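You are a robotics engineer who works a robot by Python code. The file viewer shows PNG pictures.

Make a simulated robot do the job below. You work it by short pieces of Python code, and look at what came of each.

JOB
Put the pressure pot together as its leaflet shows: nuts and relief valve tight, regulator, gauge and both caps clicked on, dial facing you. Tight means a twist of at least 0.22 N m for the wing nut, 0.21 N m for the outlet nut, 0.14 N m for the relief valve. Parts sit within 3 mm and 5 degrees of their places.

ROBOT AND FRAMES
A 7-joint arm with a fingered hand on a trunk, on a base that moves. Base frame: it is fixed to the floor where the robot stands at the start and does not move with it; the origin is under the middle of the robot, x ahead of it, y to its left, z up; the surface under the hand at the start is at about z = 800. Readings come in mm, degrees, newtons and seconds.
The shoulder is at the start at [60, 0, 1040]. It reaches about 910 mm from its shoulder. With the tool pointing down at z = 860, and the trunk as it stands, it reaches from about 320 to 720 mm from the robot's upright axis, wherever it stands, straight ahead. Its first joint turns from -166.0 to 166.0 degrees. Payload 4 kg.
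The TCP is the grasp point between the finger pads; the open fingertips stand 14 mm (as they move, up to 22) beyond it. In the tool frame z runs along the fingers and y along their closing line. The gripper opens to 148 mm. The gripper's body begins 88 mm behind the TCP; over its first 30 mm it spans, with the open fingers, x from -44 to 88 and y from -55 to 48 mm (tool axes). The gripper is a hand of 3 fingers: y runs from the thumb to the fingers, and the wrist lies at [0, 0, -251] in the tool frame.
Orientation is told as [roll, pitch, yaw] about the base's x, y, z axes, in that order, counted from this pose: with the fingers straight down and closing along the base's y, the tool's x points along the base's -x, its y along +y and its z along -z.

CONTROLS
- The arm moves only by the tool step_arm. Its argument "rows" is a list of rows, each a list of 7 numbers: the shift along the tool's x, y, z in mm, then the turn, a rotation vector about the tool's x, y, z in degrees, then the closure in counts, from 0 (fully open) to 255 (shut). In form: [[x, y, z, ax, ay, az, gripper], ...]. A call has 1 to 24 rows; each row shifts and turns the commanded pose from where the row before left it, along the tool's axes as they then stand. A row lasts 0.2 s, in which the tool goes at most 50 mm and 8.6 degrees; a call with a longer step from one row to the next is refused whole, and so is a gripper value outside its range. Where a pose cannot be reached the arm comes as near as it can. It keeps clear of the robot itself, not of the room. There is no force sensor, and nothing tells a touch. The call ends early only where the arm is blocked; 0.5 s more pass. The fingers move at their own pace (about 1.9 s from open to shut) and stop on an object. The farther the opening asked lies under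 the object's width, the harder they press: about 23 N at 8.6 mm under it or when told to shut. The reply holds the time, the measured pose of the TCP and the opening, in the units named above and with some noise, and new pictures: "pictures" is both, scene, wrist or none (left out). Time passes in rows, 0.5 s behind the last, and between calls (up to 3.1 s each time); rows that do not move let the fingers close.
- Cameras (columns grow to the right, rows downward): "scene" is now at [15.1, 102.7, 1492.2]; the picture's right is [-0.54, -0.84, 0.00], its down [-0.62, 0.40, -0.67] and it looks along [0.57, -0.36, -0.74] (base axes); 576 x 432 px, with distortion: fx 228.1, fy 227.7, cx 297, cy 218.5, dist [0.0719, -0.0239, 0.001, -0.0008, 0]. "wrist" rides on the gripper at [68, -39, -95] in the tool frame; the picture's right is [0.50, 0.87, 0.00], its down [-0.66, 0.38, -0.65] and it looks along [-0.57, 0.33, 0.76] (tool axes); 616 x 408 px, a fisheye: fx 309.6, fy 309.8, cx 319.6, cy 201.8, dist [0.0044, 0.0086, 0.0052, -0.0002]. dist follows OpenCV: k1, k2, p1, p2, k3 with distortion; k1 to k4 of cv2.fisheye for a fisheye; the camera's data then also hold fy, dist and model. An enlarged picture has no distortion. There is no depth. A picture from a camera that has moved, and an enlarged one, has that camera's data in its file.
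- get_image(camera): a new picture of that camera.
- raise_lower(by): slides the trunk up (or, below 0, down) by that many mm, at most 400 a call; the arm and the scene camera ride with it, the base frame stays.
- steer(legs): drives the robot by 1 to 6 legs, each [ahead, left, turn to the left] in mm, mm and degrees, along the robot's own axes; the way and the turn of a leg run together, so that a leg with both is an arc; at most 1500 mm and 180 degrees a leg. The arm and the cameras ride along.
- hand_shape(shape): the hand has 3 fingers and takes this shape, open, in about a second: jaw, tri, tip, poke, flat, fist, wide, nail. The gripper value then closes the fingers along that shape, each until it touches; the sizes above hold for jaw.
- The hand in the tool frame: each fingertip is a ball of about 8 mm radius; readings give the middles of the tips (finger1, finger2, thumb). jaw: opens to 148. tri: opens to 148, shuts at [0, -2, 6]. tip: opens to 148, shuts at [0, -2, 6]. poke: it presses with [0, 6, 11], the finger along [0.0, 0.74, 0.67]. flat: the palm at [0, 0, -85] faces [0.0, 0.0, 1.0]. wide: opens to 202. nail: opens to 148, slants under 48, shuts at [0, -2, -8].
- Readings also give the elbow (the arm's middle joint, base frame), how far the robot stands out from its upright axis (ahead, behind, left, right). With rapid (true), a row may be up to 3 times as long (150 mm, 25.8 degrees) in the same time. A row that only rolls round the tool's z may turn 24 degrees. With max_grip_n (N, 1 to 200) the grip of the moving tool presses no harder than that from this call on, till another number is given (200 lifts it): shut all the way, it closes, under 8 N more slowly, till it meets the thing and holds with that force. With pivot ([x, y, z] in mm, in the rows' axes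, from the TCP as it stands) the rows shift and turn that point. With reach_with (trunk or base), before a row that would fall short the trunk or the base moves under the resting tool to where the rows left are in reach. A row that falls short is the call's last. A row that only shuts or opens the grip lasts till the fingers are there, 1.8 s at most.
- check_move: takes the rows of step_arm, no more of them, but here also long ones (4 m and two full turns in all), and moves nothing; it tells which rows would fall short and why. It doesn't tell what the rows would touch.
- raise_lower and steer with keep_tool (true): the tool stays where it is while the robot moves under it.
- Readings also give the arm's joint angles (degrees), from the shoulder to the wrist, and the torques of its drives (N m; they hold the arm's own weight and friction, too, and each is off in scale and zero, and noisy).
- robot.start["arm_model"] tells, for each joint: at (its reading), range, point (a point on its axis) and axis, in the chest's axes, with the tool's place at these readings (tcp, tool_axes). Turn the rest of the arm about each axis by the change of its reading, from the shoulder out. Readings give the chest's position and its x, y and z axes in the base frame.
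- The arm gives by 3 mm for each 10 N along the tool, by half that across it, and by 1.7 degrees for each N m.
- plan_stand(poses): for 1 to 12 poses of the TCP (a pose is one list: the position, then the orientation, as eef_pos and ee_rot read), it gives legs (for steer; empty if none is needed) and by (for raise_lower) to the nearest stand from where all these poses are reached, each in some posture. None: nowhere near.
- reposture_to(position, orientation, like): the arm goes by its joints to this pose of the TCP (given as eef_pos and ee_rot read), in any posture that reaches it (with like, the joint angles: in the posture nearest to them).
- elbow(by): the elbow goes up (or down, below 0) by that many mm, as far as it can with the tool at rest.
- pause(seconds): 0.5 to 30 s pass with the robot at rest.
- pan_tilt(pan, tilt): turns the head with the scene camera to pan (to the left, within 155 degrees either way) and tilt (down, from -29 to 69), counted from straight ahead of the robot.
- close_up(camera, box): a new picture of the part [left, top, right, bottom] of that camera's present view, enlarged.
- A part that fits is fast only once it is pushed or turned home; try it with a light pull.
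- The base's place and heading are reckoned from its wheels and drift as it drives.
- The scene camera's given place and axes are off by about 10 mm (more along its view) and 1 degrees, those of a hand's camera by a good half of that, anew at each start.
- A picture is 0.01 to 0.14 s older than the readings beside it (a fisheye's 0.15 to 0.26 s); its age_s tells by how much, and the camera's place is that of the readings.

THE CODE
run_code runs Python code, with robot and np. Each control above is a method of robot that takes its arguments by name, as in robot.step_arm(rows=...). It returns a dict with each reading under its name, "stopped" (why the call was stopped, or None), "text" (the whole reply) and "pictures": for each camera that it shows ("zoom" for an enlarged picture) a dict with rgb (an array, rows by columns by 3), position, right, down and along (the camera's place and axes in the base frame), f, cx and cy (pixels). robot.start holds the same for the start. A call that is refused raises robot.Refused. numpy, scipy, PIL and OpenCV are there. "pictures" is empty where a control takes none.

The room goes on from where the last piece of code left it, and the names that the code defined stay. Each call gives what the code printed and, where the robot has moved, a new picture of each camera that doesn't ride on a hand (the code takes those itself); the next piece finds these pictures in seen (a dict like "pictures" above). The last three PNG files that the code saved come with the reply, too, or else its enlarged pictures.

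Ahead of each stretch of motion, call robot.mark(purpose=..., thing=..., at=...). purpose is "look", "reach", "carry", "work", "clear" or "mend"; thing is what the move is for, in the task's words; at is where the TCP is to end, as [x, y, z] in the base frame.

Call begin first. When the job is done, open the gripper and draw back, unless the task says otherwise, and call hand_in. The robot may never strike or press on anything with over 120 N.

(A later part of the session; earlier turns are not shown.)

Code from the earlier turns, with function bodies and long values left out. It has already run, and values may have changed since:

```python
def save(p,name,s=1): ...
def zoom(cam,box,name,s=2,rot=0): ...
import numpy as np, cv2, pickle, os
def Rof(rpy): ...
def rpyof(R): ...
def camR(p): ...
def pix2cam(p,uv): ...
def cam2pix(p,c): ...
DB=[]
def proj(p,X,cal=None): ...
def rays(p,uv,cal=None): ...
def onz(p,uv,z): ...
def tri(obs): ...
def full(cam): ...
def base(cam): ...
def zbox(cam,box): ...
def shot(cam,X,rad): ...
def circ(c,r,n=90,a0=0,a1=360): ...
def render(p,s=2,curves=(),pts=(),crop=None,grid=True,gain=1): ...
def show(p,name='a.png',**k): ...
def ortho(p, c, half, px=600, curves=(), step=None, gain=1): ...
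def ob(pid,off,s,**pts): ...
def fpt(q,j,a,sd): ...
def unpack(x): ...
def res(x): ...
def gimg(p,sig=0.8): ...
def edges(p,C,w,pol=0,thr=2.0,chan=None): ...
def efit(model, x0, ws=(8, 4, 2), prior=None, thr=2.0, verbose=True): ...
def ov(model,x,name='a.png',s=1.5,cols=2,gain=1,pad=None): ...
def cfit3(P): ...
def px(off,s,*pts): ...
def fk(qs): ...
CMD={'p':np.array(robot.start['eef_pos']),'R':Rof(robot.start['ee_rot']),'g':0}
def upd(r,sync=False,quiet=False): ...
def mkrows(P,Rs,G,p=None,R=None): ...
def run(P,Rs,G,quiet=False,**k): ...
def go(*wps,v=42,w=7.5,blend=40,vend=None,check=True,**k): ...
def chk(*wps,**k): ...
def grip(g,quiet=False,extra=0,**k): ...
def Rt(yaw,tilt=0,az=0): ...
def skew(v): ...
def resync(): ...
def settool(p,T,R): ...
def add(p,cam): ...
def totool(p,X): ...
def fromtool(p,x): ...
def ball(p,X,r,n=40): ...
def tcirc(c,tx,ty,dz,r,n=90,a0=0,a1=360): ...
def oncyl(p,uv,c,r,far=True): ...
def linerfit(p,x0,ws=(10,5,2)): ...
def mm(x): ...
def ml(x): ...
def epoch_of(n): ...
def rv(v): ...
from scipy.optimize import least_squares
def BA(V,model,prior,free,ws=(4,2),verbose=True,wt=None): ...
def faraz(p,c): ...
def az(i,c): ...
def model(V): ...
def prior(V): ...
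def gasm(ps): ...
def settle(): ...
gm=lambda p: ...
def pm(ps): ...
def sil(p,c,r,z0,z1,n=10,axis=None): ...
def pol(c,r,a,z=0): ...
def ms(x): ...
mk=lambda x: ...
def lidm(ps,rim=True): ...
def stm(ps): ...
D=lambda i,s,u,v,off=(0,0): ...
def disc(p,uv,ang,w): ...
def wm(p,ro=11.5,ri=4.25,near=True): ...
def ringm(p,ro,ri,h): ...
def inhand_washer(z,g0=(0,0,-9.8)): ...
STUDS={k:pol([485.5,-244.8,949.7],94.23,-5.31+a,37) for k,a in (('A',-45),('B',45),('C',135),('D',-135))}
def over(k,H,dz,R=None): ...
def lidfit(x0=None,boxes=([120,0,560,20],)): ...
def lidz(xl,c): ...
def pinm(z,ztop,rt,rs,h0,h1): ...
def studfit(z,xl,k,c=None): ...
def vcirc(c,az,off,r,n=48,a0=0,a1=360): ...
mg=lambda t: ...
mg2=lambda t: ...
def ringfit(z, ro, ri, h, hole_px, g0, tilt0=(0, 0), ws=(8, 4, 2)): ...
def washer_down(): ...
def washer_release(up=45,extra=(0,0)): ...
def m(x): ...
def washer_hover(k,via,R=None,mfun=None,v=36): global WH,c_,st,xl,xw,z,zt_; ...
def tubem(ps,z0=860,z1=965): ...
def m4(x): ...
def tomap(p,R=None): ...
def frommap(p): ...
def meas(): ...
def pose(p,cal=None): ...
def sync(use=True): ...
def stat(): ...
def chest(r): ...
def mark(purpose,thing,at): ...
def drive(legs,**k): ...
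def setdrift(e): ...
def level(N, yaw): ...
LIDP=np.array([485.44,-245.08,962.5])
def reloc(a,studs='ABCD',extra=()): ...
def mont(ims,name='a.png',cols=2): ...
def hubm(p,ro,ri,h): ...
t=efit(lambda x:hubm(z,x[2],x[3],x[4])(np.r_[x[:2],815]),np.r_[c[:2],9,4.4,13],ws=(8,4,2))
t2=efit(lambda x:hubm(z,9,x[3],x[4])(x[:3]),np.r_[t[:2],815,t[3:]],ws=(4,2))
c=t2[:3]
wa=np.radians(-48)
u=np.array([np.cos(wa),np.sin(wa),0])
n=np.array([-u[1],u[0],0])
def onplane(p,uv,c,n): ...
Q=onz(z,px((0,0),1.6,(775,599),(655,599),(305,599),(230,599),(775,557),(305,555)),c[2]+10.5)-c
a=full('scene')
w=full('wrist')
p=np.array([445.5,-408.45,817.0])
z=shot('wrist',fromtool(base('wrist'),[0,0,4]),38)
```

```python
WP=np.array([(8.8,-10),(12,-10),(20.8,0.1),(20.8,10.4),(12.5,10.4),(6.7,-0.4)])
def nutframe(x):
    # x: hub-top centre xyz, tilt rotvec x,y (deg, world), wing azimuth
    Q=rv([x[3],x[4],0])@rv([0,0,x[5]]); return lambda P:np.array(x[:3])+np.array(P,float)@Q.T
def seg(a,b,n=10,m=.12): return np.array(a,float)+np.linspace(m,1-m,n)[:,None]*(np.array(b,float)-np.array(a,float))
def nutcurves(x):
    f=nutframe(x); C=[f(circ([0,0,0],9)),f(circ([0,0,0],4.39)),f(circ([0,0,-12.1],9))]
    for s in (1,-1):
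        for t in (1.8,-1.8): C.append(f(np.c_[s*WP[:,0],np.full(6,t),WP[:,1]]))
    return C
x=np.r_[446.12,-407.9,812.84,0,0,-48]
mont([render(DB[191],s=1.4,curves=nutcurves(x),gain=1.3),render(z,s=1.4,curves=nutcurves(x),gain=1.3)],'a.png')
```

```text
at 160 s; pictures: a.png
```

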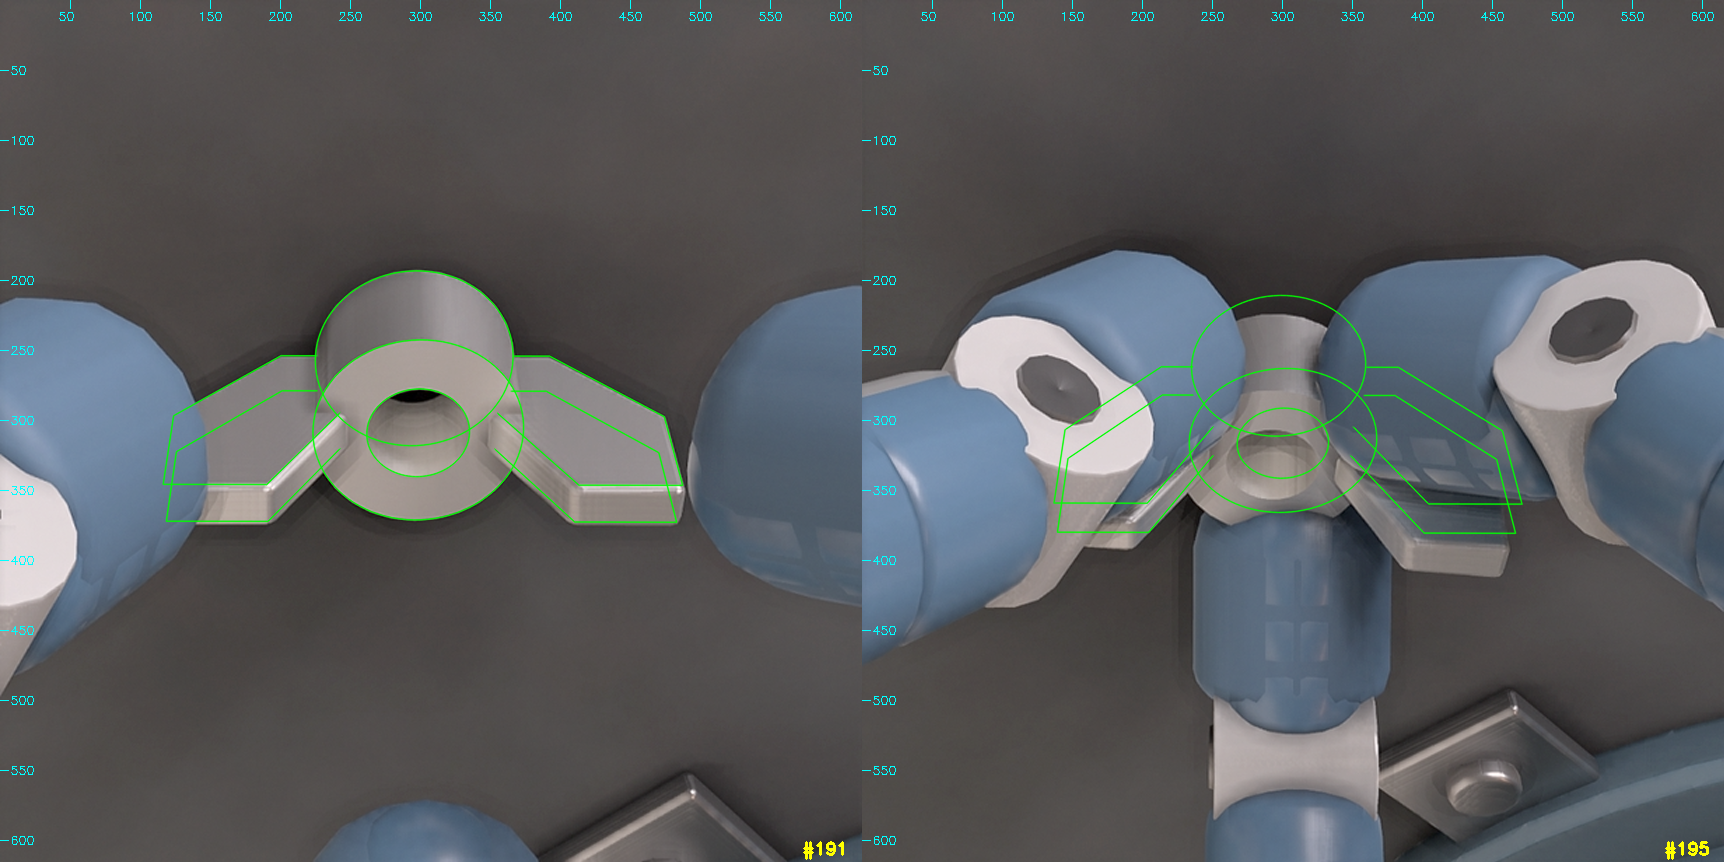

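```python
def nutm(p,wings=(1,-1)):
    def m(x):
        f=nutframe(x); o,_=pose(p)
        a=np.degrees(np.arctan2(o[1]-x[1],o[0]-x[0]))-x[5]; a=(a+180)%360-180; sg=np.sign(a)
        M=[(p,f(circ([0,0,0],4.39,50)),0),(p,f(circ([0,0,-12.1],9,14,a-22,a+22)),0),(p,f(circ([0,0,0],9,12,a-18,a+18)),0)]
        for s in wings:
            M+=[(p,f(seg([s*12.5,-sg*1.8,10.4],[s*17.5,-sg*1.8,10.4],10)),0),(p,f(seg([s*12.5,-sg*1.8,10.4],[s*8.5,-sg*1.8,3],12)),0)]
        return M
    return m
x0=np.r_[446.12+1.6,-407.9+2.0,812.84,0,0,-50]
x191=efit(nutm(DB[191],(-1,1)),np.r_[446.12,-407.9,812.84,0,0,-48],ws=(5,3,2))
xn=efit(nutm(z),x0,ws=(10,6,3,2),prior=lambda x:[(x[2]-812.84)/1,x[3]/6,x[4]/6])
mont([render(z,s=2.2,crop=(100,150,500,450),curves=[m[1] for m in nutm(z)(xn)],gain=1.3),render(z,s=2.2,crop=(100,150,500,450),curves=nutcurves(xn),gain=1.3)],'a.png')
print(totool(z,xn[:3]))
```

```text
fit [ 446.02 -408.04  813.21    1.26    2.63  -46.  ] n 105 of 120 med 0.33 px in 0.75
fit [ 446.11 -409.29  816.57    4.17   -3.8   -46.67] n 93 of 120 med 0.37 px in 0.68
[-0.42 -0.95  0.43]
at 160 s; pictures: a.png
```

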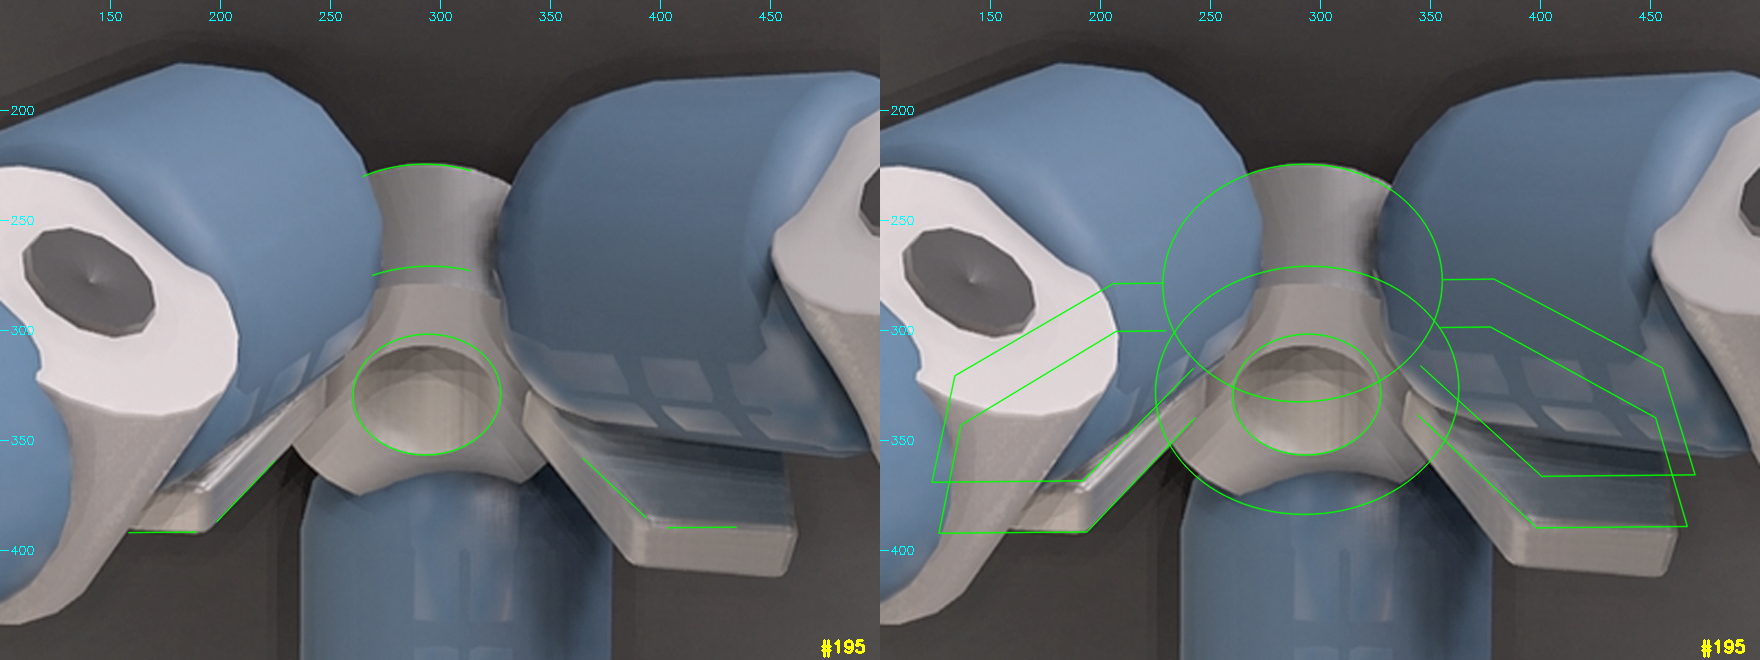

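```python
uv=(np.array([(638,565),(785,576),(637,530),(797,535),(203,532),(205,492),(426.5,400)])+.5)/2.2-.5+[100,150]
# camera side is -y of the nut frame
P3=[(-12.5,1.8,10.4),(-20.8,1.8,10.4),(-12.5,-1.8,10.4),(-20.8,-1.8,10.4),(12.5,1.8,10.4),(12.5,-1.8,10.4),(0,0,0)]
s=least_squares(lambda x:np.r_[(proj(z,nutframe(x)(P3))-uv).ravel(),(x[2]-812.84)/1,x[3]/5,x[4]/5],x0); print(s.x,s.fun)
def nutm(p,wl=((1,15),(-1,20))):
    def m(x):
        f=nutframe(x); o,_=pose(p)
        a=np.degrees(np.arctan2(o[1]-x[1],o[0]-x[0]))-x[5]; a=(a+180)%360-180; sg=np.sign(a)
        M=[(p,f(circ([0,0,0],4.39,50)),0),(p,f(circ([0,0,-12.1],9,14,a-22,a+22)),0),(p,f(circ([0,0,0],9,12,a-18,a+18)),0)]
        for s,L in wl:
            M+=[(p,f(seg([s*12.5,-sg*1.8,10.4],[s*L,-sg*1.8,10.4],10)),0),(p,f(seg([s*12.5,-sg*1.8,10.4],[s*8.5,-sg*1.8,3],12)),0)]
        return M
    return m
xn=efit(nutm(z,((1,17),(-1,20))),s.x,ws=(4,3,2),prior=lambda x:[(x[2]-812.84)/1,x[3]/6,x[4]/6])
mont([render(z,s=2.2,crop=(100,150,500,450),curves=[m[1] for m in nutm(z)(xn)],gain=1.3),render(z,s=2.2,crop=(100,150,500,450),curves=nutcurves(xn),gain=1.3)],'a.png')
print(totool(z,xn[:3]))
```

```text
[ 447.31 -407.74  814.72    0.37    6.84  -48.85] [-0.82  0.42 -1.4   0.38  3.2  -2.22 -1.69  0.51  0.57  0.73 -1.43  0.24  1.67 -0.17  1.88  0.07  1.37]
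fit [ 447.41 -408.05  815.17   -0.67    2.46  -52.79] n 99 of 120 med 0.23 px in 0.73
[-1.95 -0.01  1.83]
at 160 s; pictures: a.png
```

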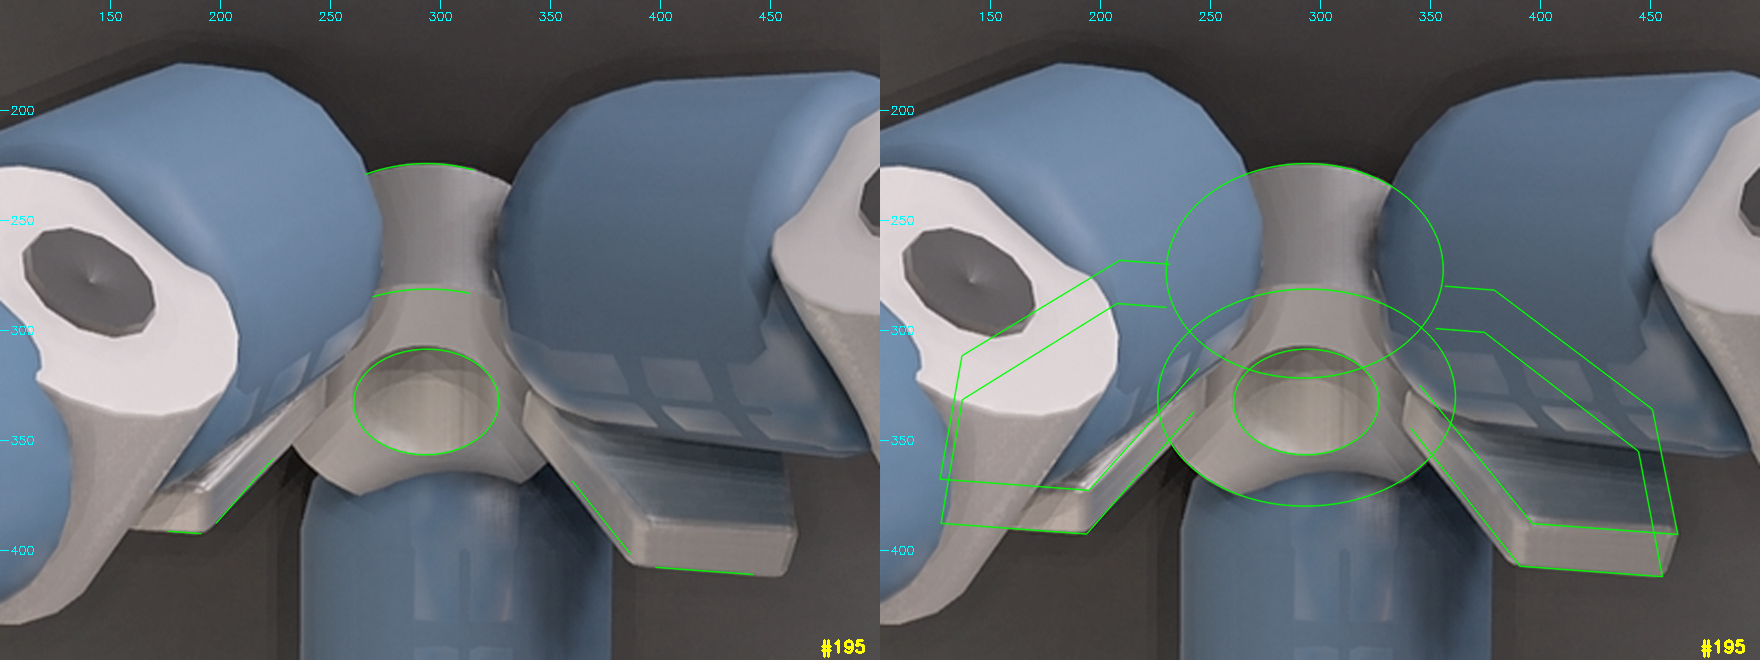

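```python
f=nutframe(xn); Hb=totool(z,f([0,0,-12.1])); Nn=(f([0,0,1])-f([0,0,0]))@z['TR']; print(Hb,Nn)
R=Rt(88); pC=STUDS['C']+[0,0,26]-R@Hb; print(pC)
wps=[([441,-425,865],Rt(12)),([440,-424,1000],Rt(14)),([436,-360,1036],Rt(35)),(pC+[0,-25,8],Rt(84)),(pC,R)]
chk(*wps)
mark('carry','wing nut',STUDS['C']+[0,0,-8])
go(*wps,blend=35); settle(); sync()
xl=lidfit()
z=shot('wrist',fromtool(base('wrist'),[0,0,18]),40); show(z,'a.png',s=1.5); show(base('wrist'),'b.png',s=2)
```

```text
[-1.41 -0.04 13.91] [-0.04  0.   -1.  ]
[ 425.24 -173.7  1026.61]
17 rows: every row is in reach
fingertips at the last pose, as now bent (base frame): [[419.0, -185.0, 1023.0], [418.0, -163.0, 1022.0], [440.0, -175.0, 1022.0]]
t 164.1 pos [ 424.85 -174.   1026.9 ] rot [ 0.1  -0.3  87.88] err [-0.39 -0.3   0.29] [ 0.3   0.09 -0.12] gap 16.7 g 240 
  q [-85.6, -56.8, -77.6, 136.5, -57.9, 74.0, -137.0] tq [-0.1, 9.46, 5.3, -3.55, -0.05, -0.04, 0.0] 
  tips [[9.2, 5.2, 3.9], [-13.5, 6.8, 5.3], [-0.5, -15.2, 4.8]] chest [92.9, -79.9, 1157.8] 
fit [ 485.15 -245.58  964.07    0.     -0.  ] n 162 of 360 med 0.15 px in 0.96
at 165 s; pictures: scene, a.png, b.png
```

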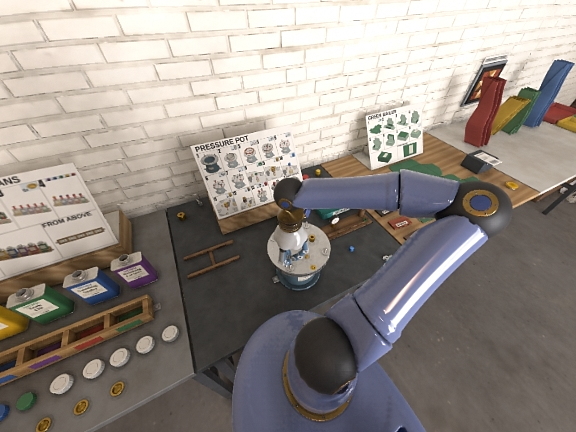

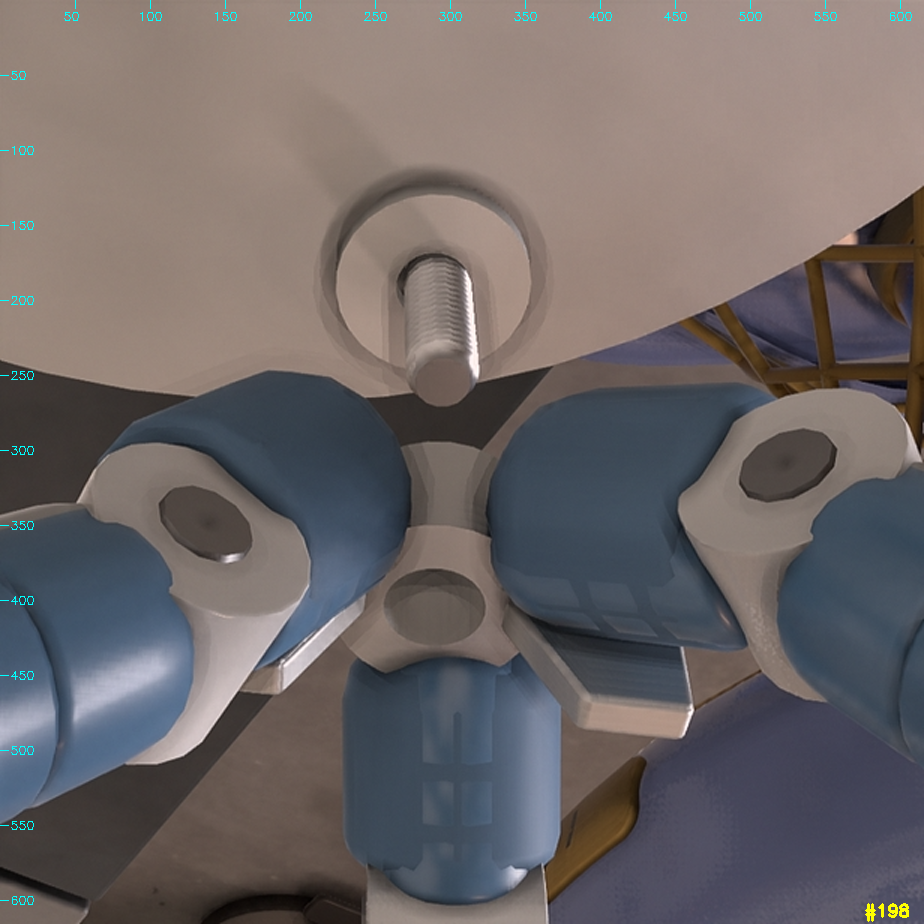

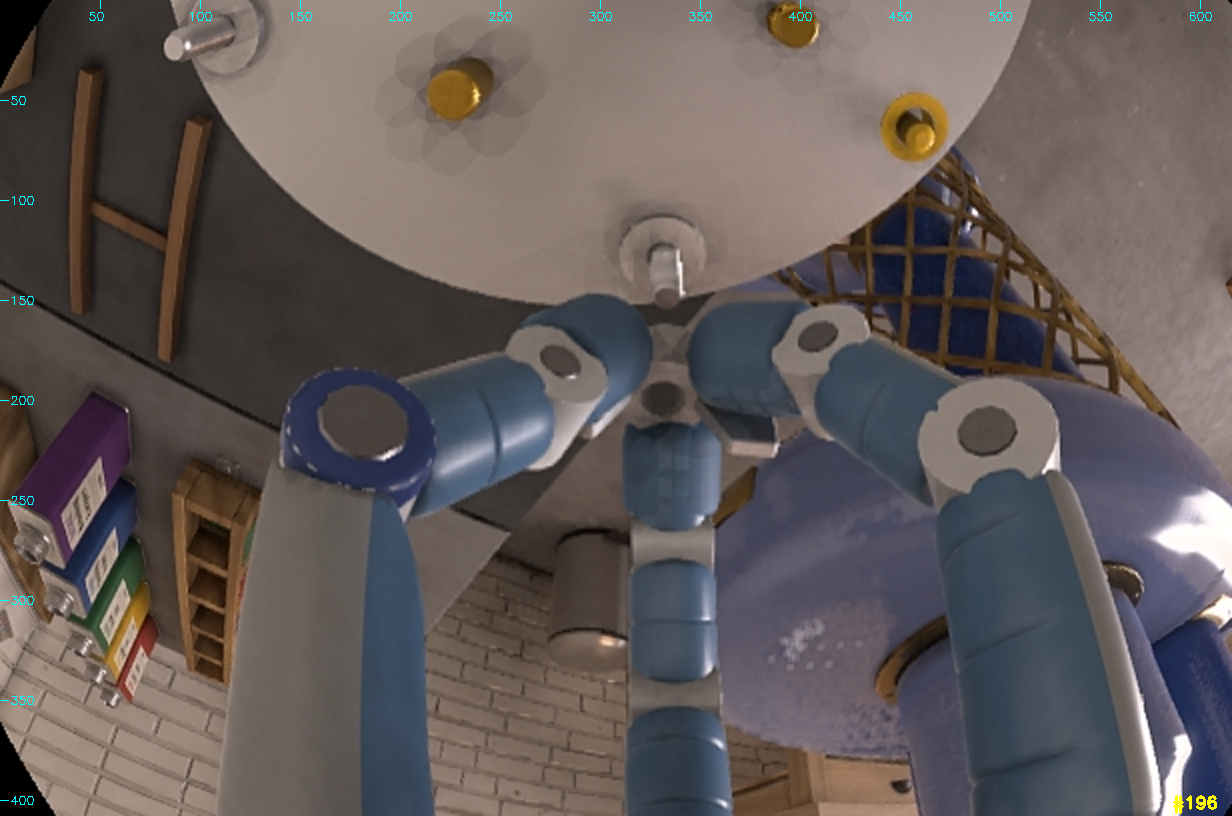

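```python
def nutpnp(z,uv,P3,x0,pr=None):
    pr=pr or (lambda x:[(x[2]-x0[2])/1.5,x[3]/6,x[4]/6])
    s=least_squares(lambda x:np.r_[(proj(z,nutframe(x)(P3))-uv).ravel()/1.2,pr(x)],x0); print('pnp',s.x,np.abs(s.fun).max()); return s.x
def nutm(p,wl=((1,15),(-1,20)),ends=(-1,)):
    def m(x):
        f=nutframe(x); o,_=pose(p)
        a=np.degrees(np.arctan2(o[1]-x[1],o[0]-x[0]))-x[5]; a=(a+180)%360-180; sg=np.sign(a)
        M=[(p,f(circ([0,0,0],4.39,50)),0),(p,f(circ([0,0,-12.1],9,14,a-20,a+20)),0),(p,f(circ([0,0,0],9,12,a-18,a+18)),0)]
        for s,L in wl:
            M+=[(p,f(seg([s*12.5,-sg*1.8,10.4],[s*L,-sg*1.8,10.4],10)),0),(p,f(seg([s*12.5,-sg*1.8,10.4],[s*8.5,-sg*1.8,3],12)),0)]
        for s in ends: M+=[(p,f(seg([s*20.8,-1.8,10.4],[s*20.8,1.8,10.4],6,.2)),0)]
        return M
    return m
uv=px(0,1.5,(580,731),(685,738),(579,702),(693,709),(280,693),(281,667),(435,605))
x0=np.r_[fromtool(z,[-1.95,0,1.83]),0,0,88-60-10]
x0=nutpnp(z,uv,P3,x0)
xn=efit(nutm(z,((1,16),(-1,20))),x0,ws=(4,3,2),prior=lambda x:[(x[2]-x0[2])/2,x[3]/6,x[4]/6])
S,ms_=studfit(z,xl,'C'); print(S)
f=nutframe(xn); Hb=totool(z,f([0,0,-12.1])); Nn=(f([0,0,1])-f([0,0,0]))@z['TR']; print(Hb,Nn,totool(z,xn[:3]))
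mont([render(z,s=2.2,crop=(100,100,500,510),curves=[m[1] for m in nutm(z)(xn)]+[circ(S,3)],gain=1.3),render(z,s=2.2,crop=(100,100,500,510),curves=nutcurves(xn),gain=1.3)],'a.png')
```

```text
pnp [ 425.51 -171.55 1023.98   -7.67    2.73   25.59] 3.9965604235220082
fit [ 426.27 -171.87 1025.15   -1.33   -0.46   19.5 ] n 109 of 126 med 0.38 px in 0.65
fit [ 424.59 -172.6 ] n 30 of 48 med 0.12 px in 0.87
[ 424.59 -172.6   988.17]
[-1.7  -1.11 13.49] [-0.02  0.01 -1.  ] [-1.98 -1.    1.39]
at 165 s; pictures: a.png
```

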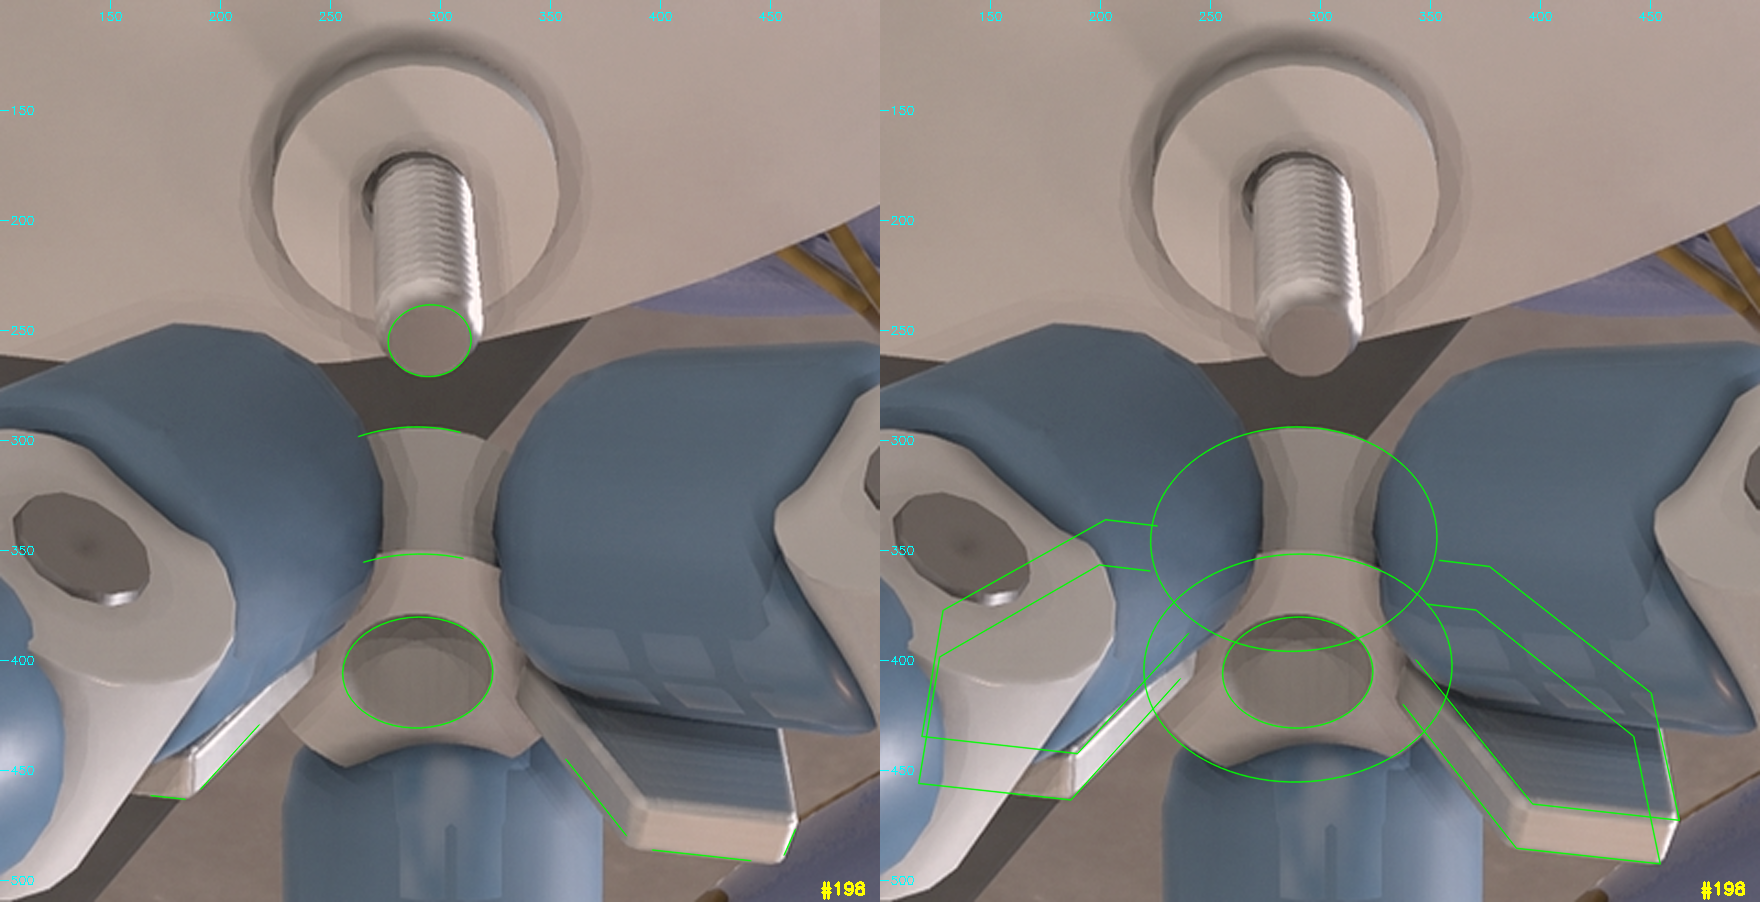

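```python
Hb=np.array([-1.65,-1.15,13.5]); SC=S.copy()
def at_nut(S,dz,yaw,H=None):
    R=Rt(yaw); H=Hb if H is None else H
    return (S+[0,0,dz]-R@H,R)
mark('carry','wing nut',at_nut(SC,-4,112)[0])
go(at_nut(SC,4,112),v=10,w=7,vend=4,quiet=True)
stat()
go(at_nut(SC,-4,112),v=3,vend=2); settle()
z=shot('wrist',fromtool(base('wrist'),[0,0,18]),40); show(z,'a.png',s=1.5)
xl=lidfit()
```

```text
t 166.0 pos [ 424.85 -175.   1006.7 ] rot [ -0.1   -0.1  111.78] err [ 0.7  -0.44  1.03] [ 0.13 -0.06 -0.22] gap 17.2 g 240 
  q [-87.5, -62.5, -79.1, 138.2, -63.7, 76.4, -156.8] tq [0.32, 9.62, 5.64, -3.3, -0.07, 0.03, -0.04] 
  tips [[9.8, 5.2, 4.5], [-12.5, 5.6, 4.0], [-0.5, -15.2, 4.8]] chest [92.9, -78.7, 1156.1] 
t 167.3 pos [ 424.15 -174.4   998.1 ] rot [ -0.1   -0.1  111.78] err [0.   0.16 0.43] [ 0.13 -0.06 -0.22] gap 17.2 g 240 
  q [-87.9, -62.8, -80.8, 138.7, -65.1, 75.5, -156.4] tq [0.23, 10.04, 5.84, -3.06, -0.04, 0.03, -0.02] 
  tips [[9.8, 5.2, 4.5], [-12.5, 5.6, 4.0], [-0.5, -15.2, 4.8]] chest [93.0, -78.8, 1156.1] 
fit [ 485.26 -244.81  963.74   -0.01   -0.  ] n 119 of 360 med 0.17 px in 0.96
at 168 s; pictures: scene, a.png
```

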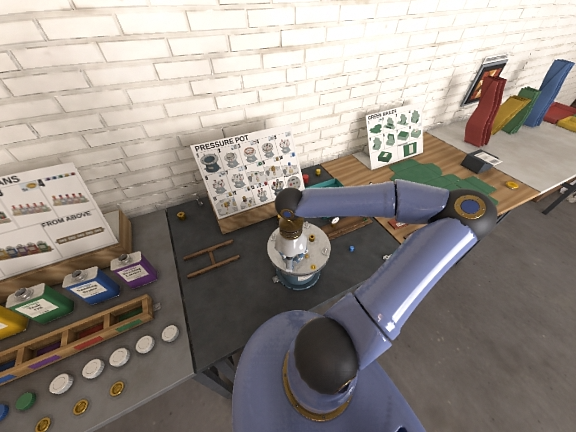

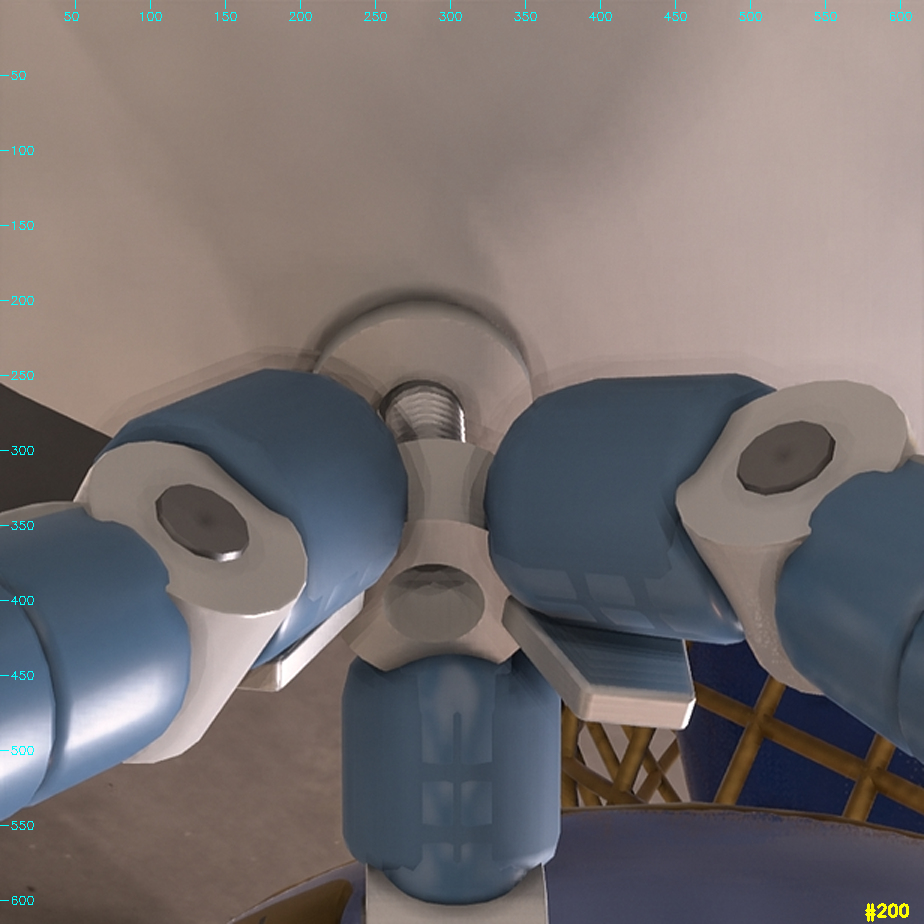

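```python
go(at_nut(SC,-9,112),v=2.5,vend=2); settle()
z=shot('wrist',fromtool(base('wrist'),[0,0,18]),40); show(z,'a.png',s=1.5)
xl=lidfit()
```

```text
t 168.8 pos [ 424.65 -174.7   994.2 ] rot [ -0.1   -0.1  111.78] err [ 0.5  -0.14  1.53] [ 0.13 -0.06 -0.22] gap 17.1 g 240 
  q [-88.2, -63.0, -81.7, 138.9, -65.9, 74.9, -156.1] tq [0.05, 10.06, 5.37, -2.86, -0.16, -0.06, 0.03] 
  tips [[9.8, 5.2, 4.5], [-12.5, 5.6, 4.0], [-0.5, -15.2, 4.8]] chest [93.0, -78.8, 1156.1] 
fit [ 485.3 -244.8  963.9   -0.     0. ] n 108 of 360 med 0.14 px in 0.94
at 169 s; pictures: scene, a.png
```

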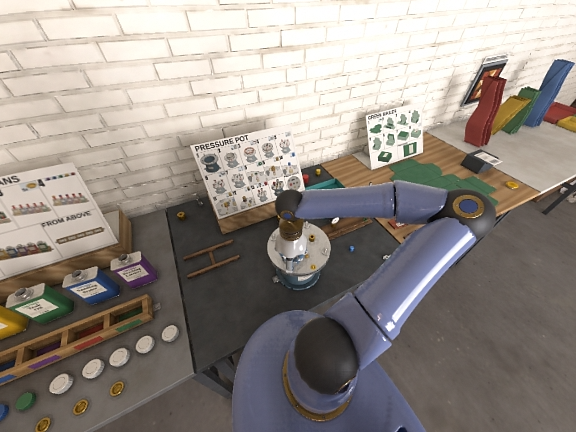

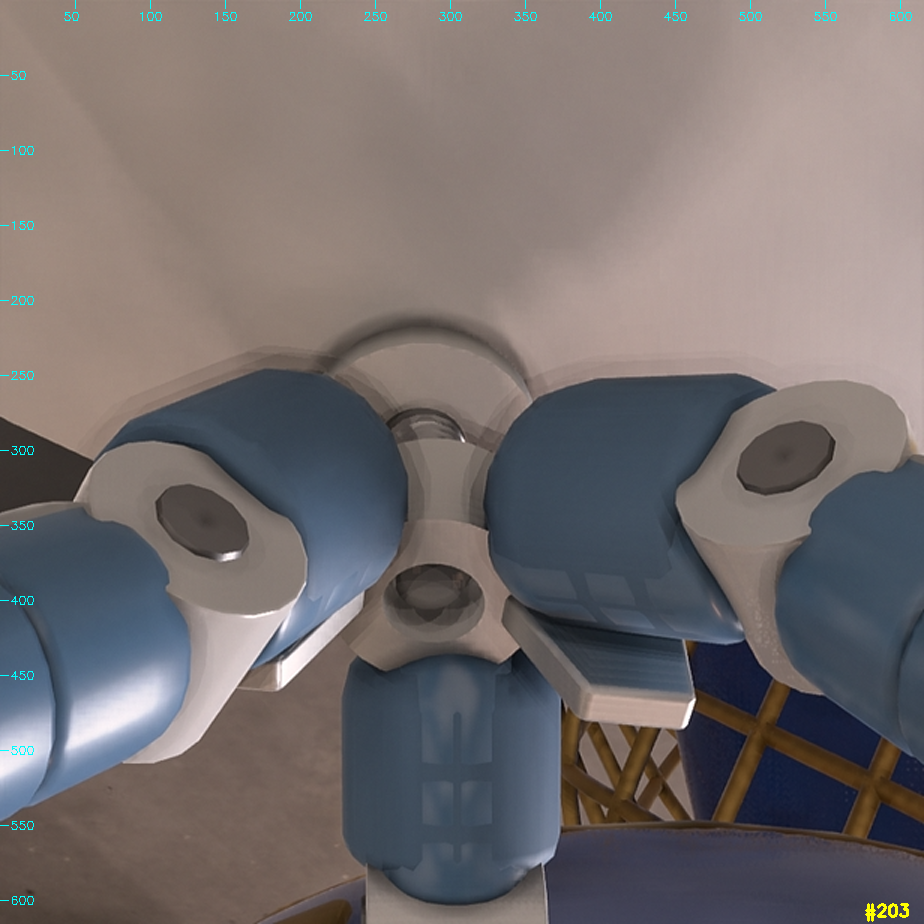

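```python
go(at_nut(SC,-16.5,112),v=3,vend=2); settle()
z=shot('wrist',fromtool(base('wrist'),[0,0,12]),34); show(z,'a.png',s=1.5)
xl=lidfit()
```

```text
t 170.4 pos [ 424.25 -174.2   985.1 ] rot [ -0.2   -0.1  111.78] err [ 0.1   0.36 -0.07] [ 0.17 -0.15 -0.22] gap 17.0 g 240 
  q [-88.7, -63.2, -83.1, 139.4, -67.1, 74.1, -155.6] tq [0.69, 10.41, 5.85, -3.01, -0.04, 0.12, -0.05] 
  tips [[9.8, 5.2, 4.5], [-12.5, 5.6, 4.0], [-0.5, -15.2, 4.8]] chest [92.9, -78.6, 1156.1] 
fit [ 485.11 -245.35  963.75   -0.01    0.  ] n 109 of 360 med 0.12 px in 0.89
at 171 s; pictures: scene, a.png
```

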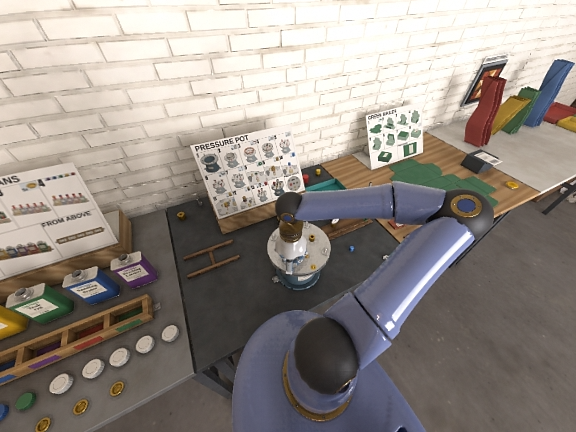

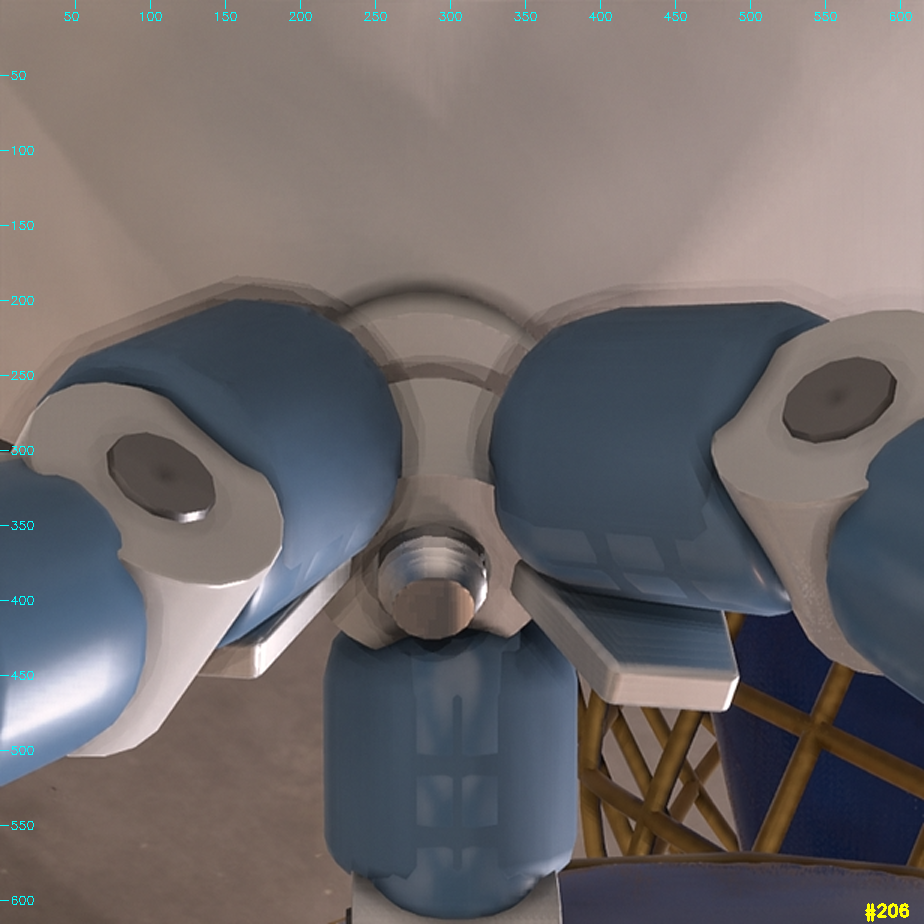

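```python
go(at_nut(SC,-20.5,112),v=2,vend=1.5); settle()
z=shot('wrist',fromtool(base('wrist'),[0,0,12]),34); show(z,'a.png',s=1.5)
xl=lidfit()
```

```text
t 171.7 pos [ 423.15 -175.2   984.  ] rot [ -0.2    0.   111.78] err [-1.   -0.64  2.83] [ 0.07 -0.19 -0.22] gap 18.0 g 240 
  q [-88.8, -63.3, -83.4, 139.5, -67.4, 73.8, -155.5] tq [0.3, 9.5, 3.67, -1.82, 0.1, 0.03, -0.06] 
  tips [[9.8, 5.2, 4.5], [-12.5, 5.6, 4.0], [0.9, -14.5, 3.9]] chest [92.5, -78.7, 1156.3] 
fit [ 484.78 -245.44  960.65   -0.01    0.  ] n 112 of 360 med 0.14 px in 0.88
at 172 s; pictures: scene, a.png
```

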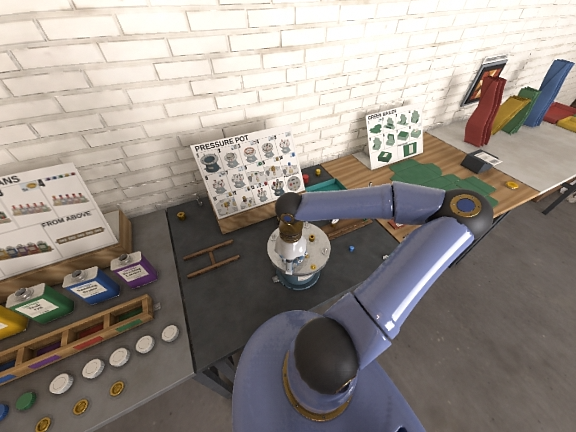

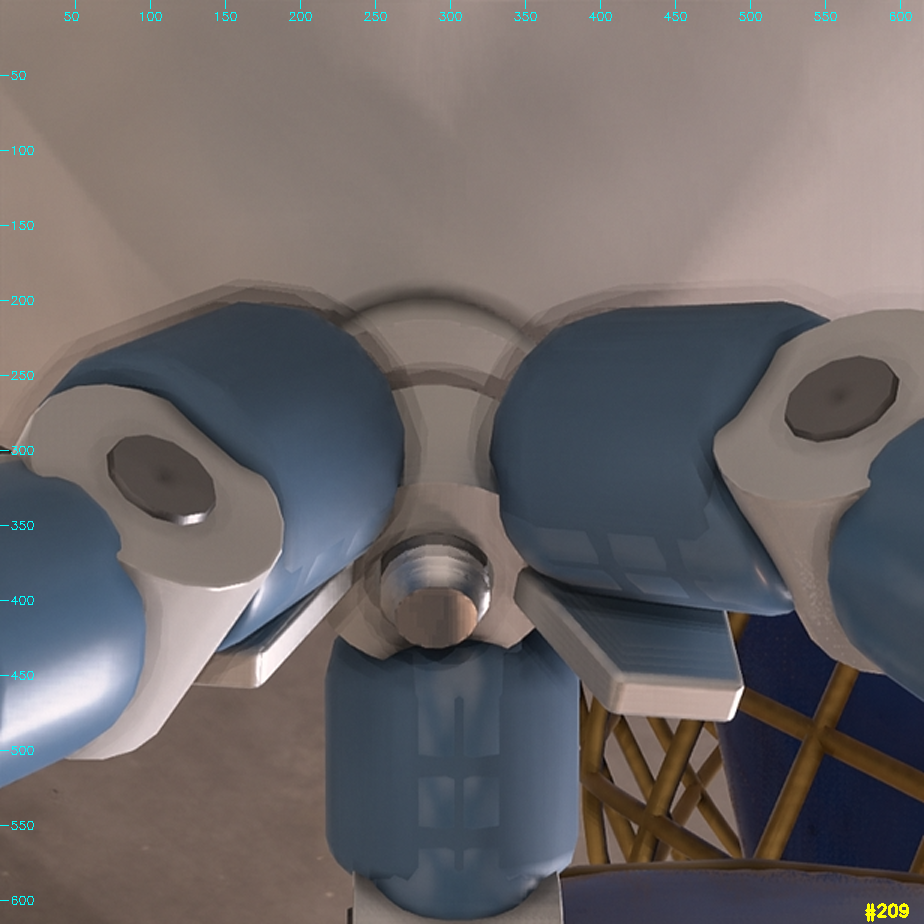

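```python
def studtop(z,xl,k,uv0=None,c=None):
    zt=xl[2]+24.1
    c0=onz(z,uv0,zt)[0] if uv0 is not None else np.r_[c[:2],zt]
    x=efit(lambda x:[(z,circ([x[0],x[1],zt],3.0,40),0)],c0[:2],ws=(5,3,2),verbose=False)
    return np.r_[x,zt]
St=studtop(z,xl,'C',px(0,1.5,(436,617))); print(St,totool(z,St))
def roll(deg,piv,g=None,w=20,dz=0,quiet=False,ease=True,**k):
    # deg>0: clockwise seen from above (= about the tool's +z); piv in tool frame
    n=max(1,int(np.ceil(abs(deg)/w+(1 if ease and abs(deg)>w else 0)))); a=np.ones(n)
    if ease and n>2: a[0]=a[-1]=.5
    a=a/a.sum()*deg
    G=np.full(n,CMD['g']) if g is None else np.round(np.interp(np.arange(1,n+1),[0,n],[CMD['g'],g])) if np.ndim(g)==0 else np.array(g)
    piv=np.array([piv[0],piv[1],0.])
    for i in range(0,n,24):
        rows=[[0,0,float(dz*t/deg),0,0,float(t),int(gg)] for t,gg in zip(a[i:i+24],G[i:i+24])]
        r=robot.step_arm(rows=rows,pivot=[float(v) for v in piv],**k)
        c=CMD['p']+CMD['R']@(piv+[0,0,dz*a[i:i+24].sum()/deg]); CMD['R']=CMD['R']@rv([0,0,a[i:i+24].sum()]); CMD['p']=c-CMD['R']@piv; CMD['g']=int(rows[-1][6])
        upd(r,quiet=quiet)
        if r['stopped']: print('STOP',r['text']); break
    return r
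PV=totool(z,St)[:2]
mark('work','wing nut',CMD['p']+[0,0,-2])
roll(130,PV,w=18); settle()
z=shot('wrist',fromtool(base('wrist'),[0,0,12]),34); show(z,'a.png',s=1.5)
stat(); xl=lidfit()
```

```text
[ 424.49 -172.68  984.75] [-1.61 -1.02 -3.57]
t 174.3 pos [ 425.04 -170.8   984.2 ] rot [ -0.1   -0.2  -17.82] err [1.77 0.41 3.03] [-0.16 -0.16  0.18] gap 18.9 g 240 
  q [-88.9, -35.8, -94.7, 139.8, -50.4, 49.3, -41.3] tq [1.52, 7.33, 1.47, -2.08, -0.23, 0.7, 0.03] 
  tips [[10.7, 5.0, 3.7], [-12.6, 7.0, 4.2], [-0.5, -14.1, 4.2]] chest [93.2, -78.6, 1154.7] 
t 174.8 pos [ 424.94 -170.9   984.2 ] rot [ -0.    -0.2  -17.82] err [1.67 0.31 3.03] [-0.06 -0.19  0.18] gap 19.0 g 240 
  q [-88.9, -35.8, -94.7, 139.8, -50.4, 49.3, -41.3] tq [1.32, 7.13, 1.44, -2.49, -0.33, 0.85, 0.0] 
  tips [[10.7, 5.0, 3.7], [-12.6, 7.0, 4.2], [-0.5, -14.1, 4.2]] chest [93.2, -78.8, 1154.7] 
fit [ 484.1  -245.16  961.06    0.      0.29] n 177 of 360 med 0.15 px in 0.90
at 175 s; pictures: scene, a.png
```

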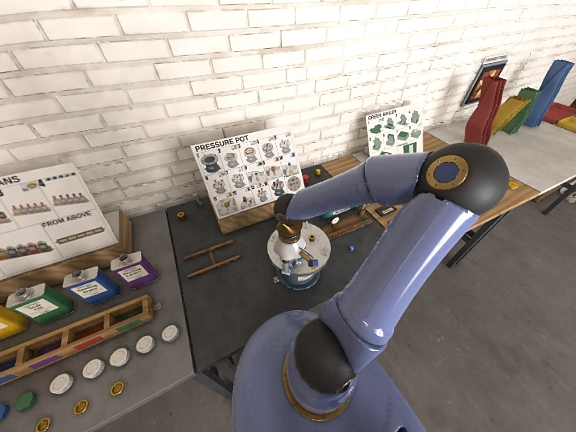

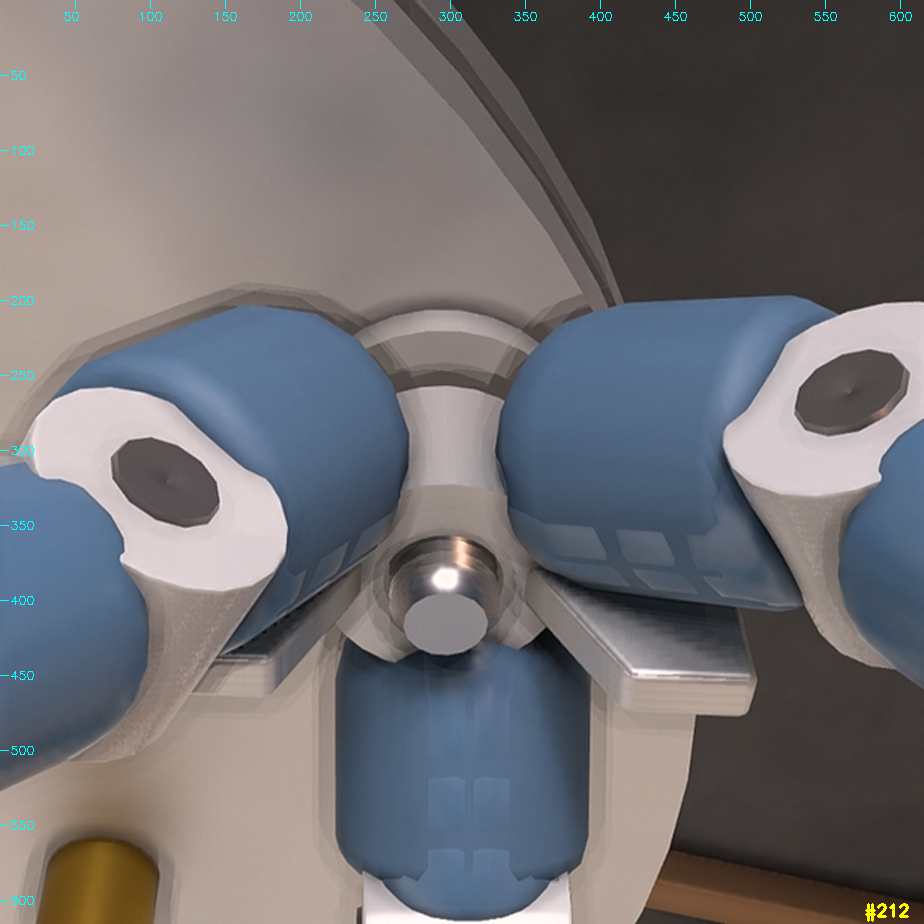

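```python
def nutonstud(z,uvS,hz,yaw_rel=-3,zt=None,show_=None):
    # nut coaxial with the stud; stud top at depth fixed by lid height (zt); unknown: x,y, hub-top height below stud top, wing azimuth
    ya=rpyof(z['TR'])[2]-60+yaw_rel
    c0=onz(z,uvS,zt)[0]
    def m(x):
        xn=np.r_[x[0],x[1],zt-x[2],0,0,x[3]]; M=nutm(z,((1,16),(-1,20)))(xn)
        return [(z,circ([x[0],x[1],zt],3.0,40),0)]+M[1:]
    x=efit(m,np.r_[c0[:2],hz,ya],ws=(8,5,3,2))
    return x,m
ims=[]
for i,uv,zt,hz,yr in((206,(433,609),963.75+24.1,4.5,-6),(209,(436,617),960.65+24.1,4.5,-6),(212,(446,625),961.06+24.1,5,-2)):
    x,m=nutonstud(DB[i],px(0,1.5,uv),hz,yr,zt); print(x[2],x[3]-rpyof(DB[i]['TR'])[2]+60, totool(DB[i],[x[0],x[1],zt]))
    ims.append(render(DB[i],s=1.55,crop=(110,120,510,500),curves=[k[1] for k in m(x)],gain=1.2))
mont(ims,'a.png',3)
```

```text
fit [ 424.63 -172.63    3.77   46.67] n 88 of 116 med 0.21 px in 0.72
3.765430362960324 -5.329003243097532 [-1.61 -1.18 -2.68]
fit [ 424.49 -172.73    3.76   46.61] n 88 of 116 med 0.30 px in 0.70
3.7597858006328075 -5.393767762312223 [-1.57 -1.01 -3.58]
fit [ 424.62 -171.92    4.18  -80.94] n 79 of 116 med 0.18 px in 0.72
4.178185429775112 -2.9376854609699308 [-1.5  -0.26 -3.99]
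montage scaled 0.9946236559139785
at 175 s; pictures: a.png
```

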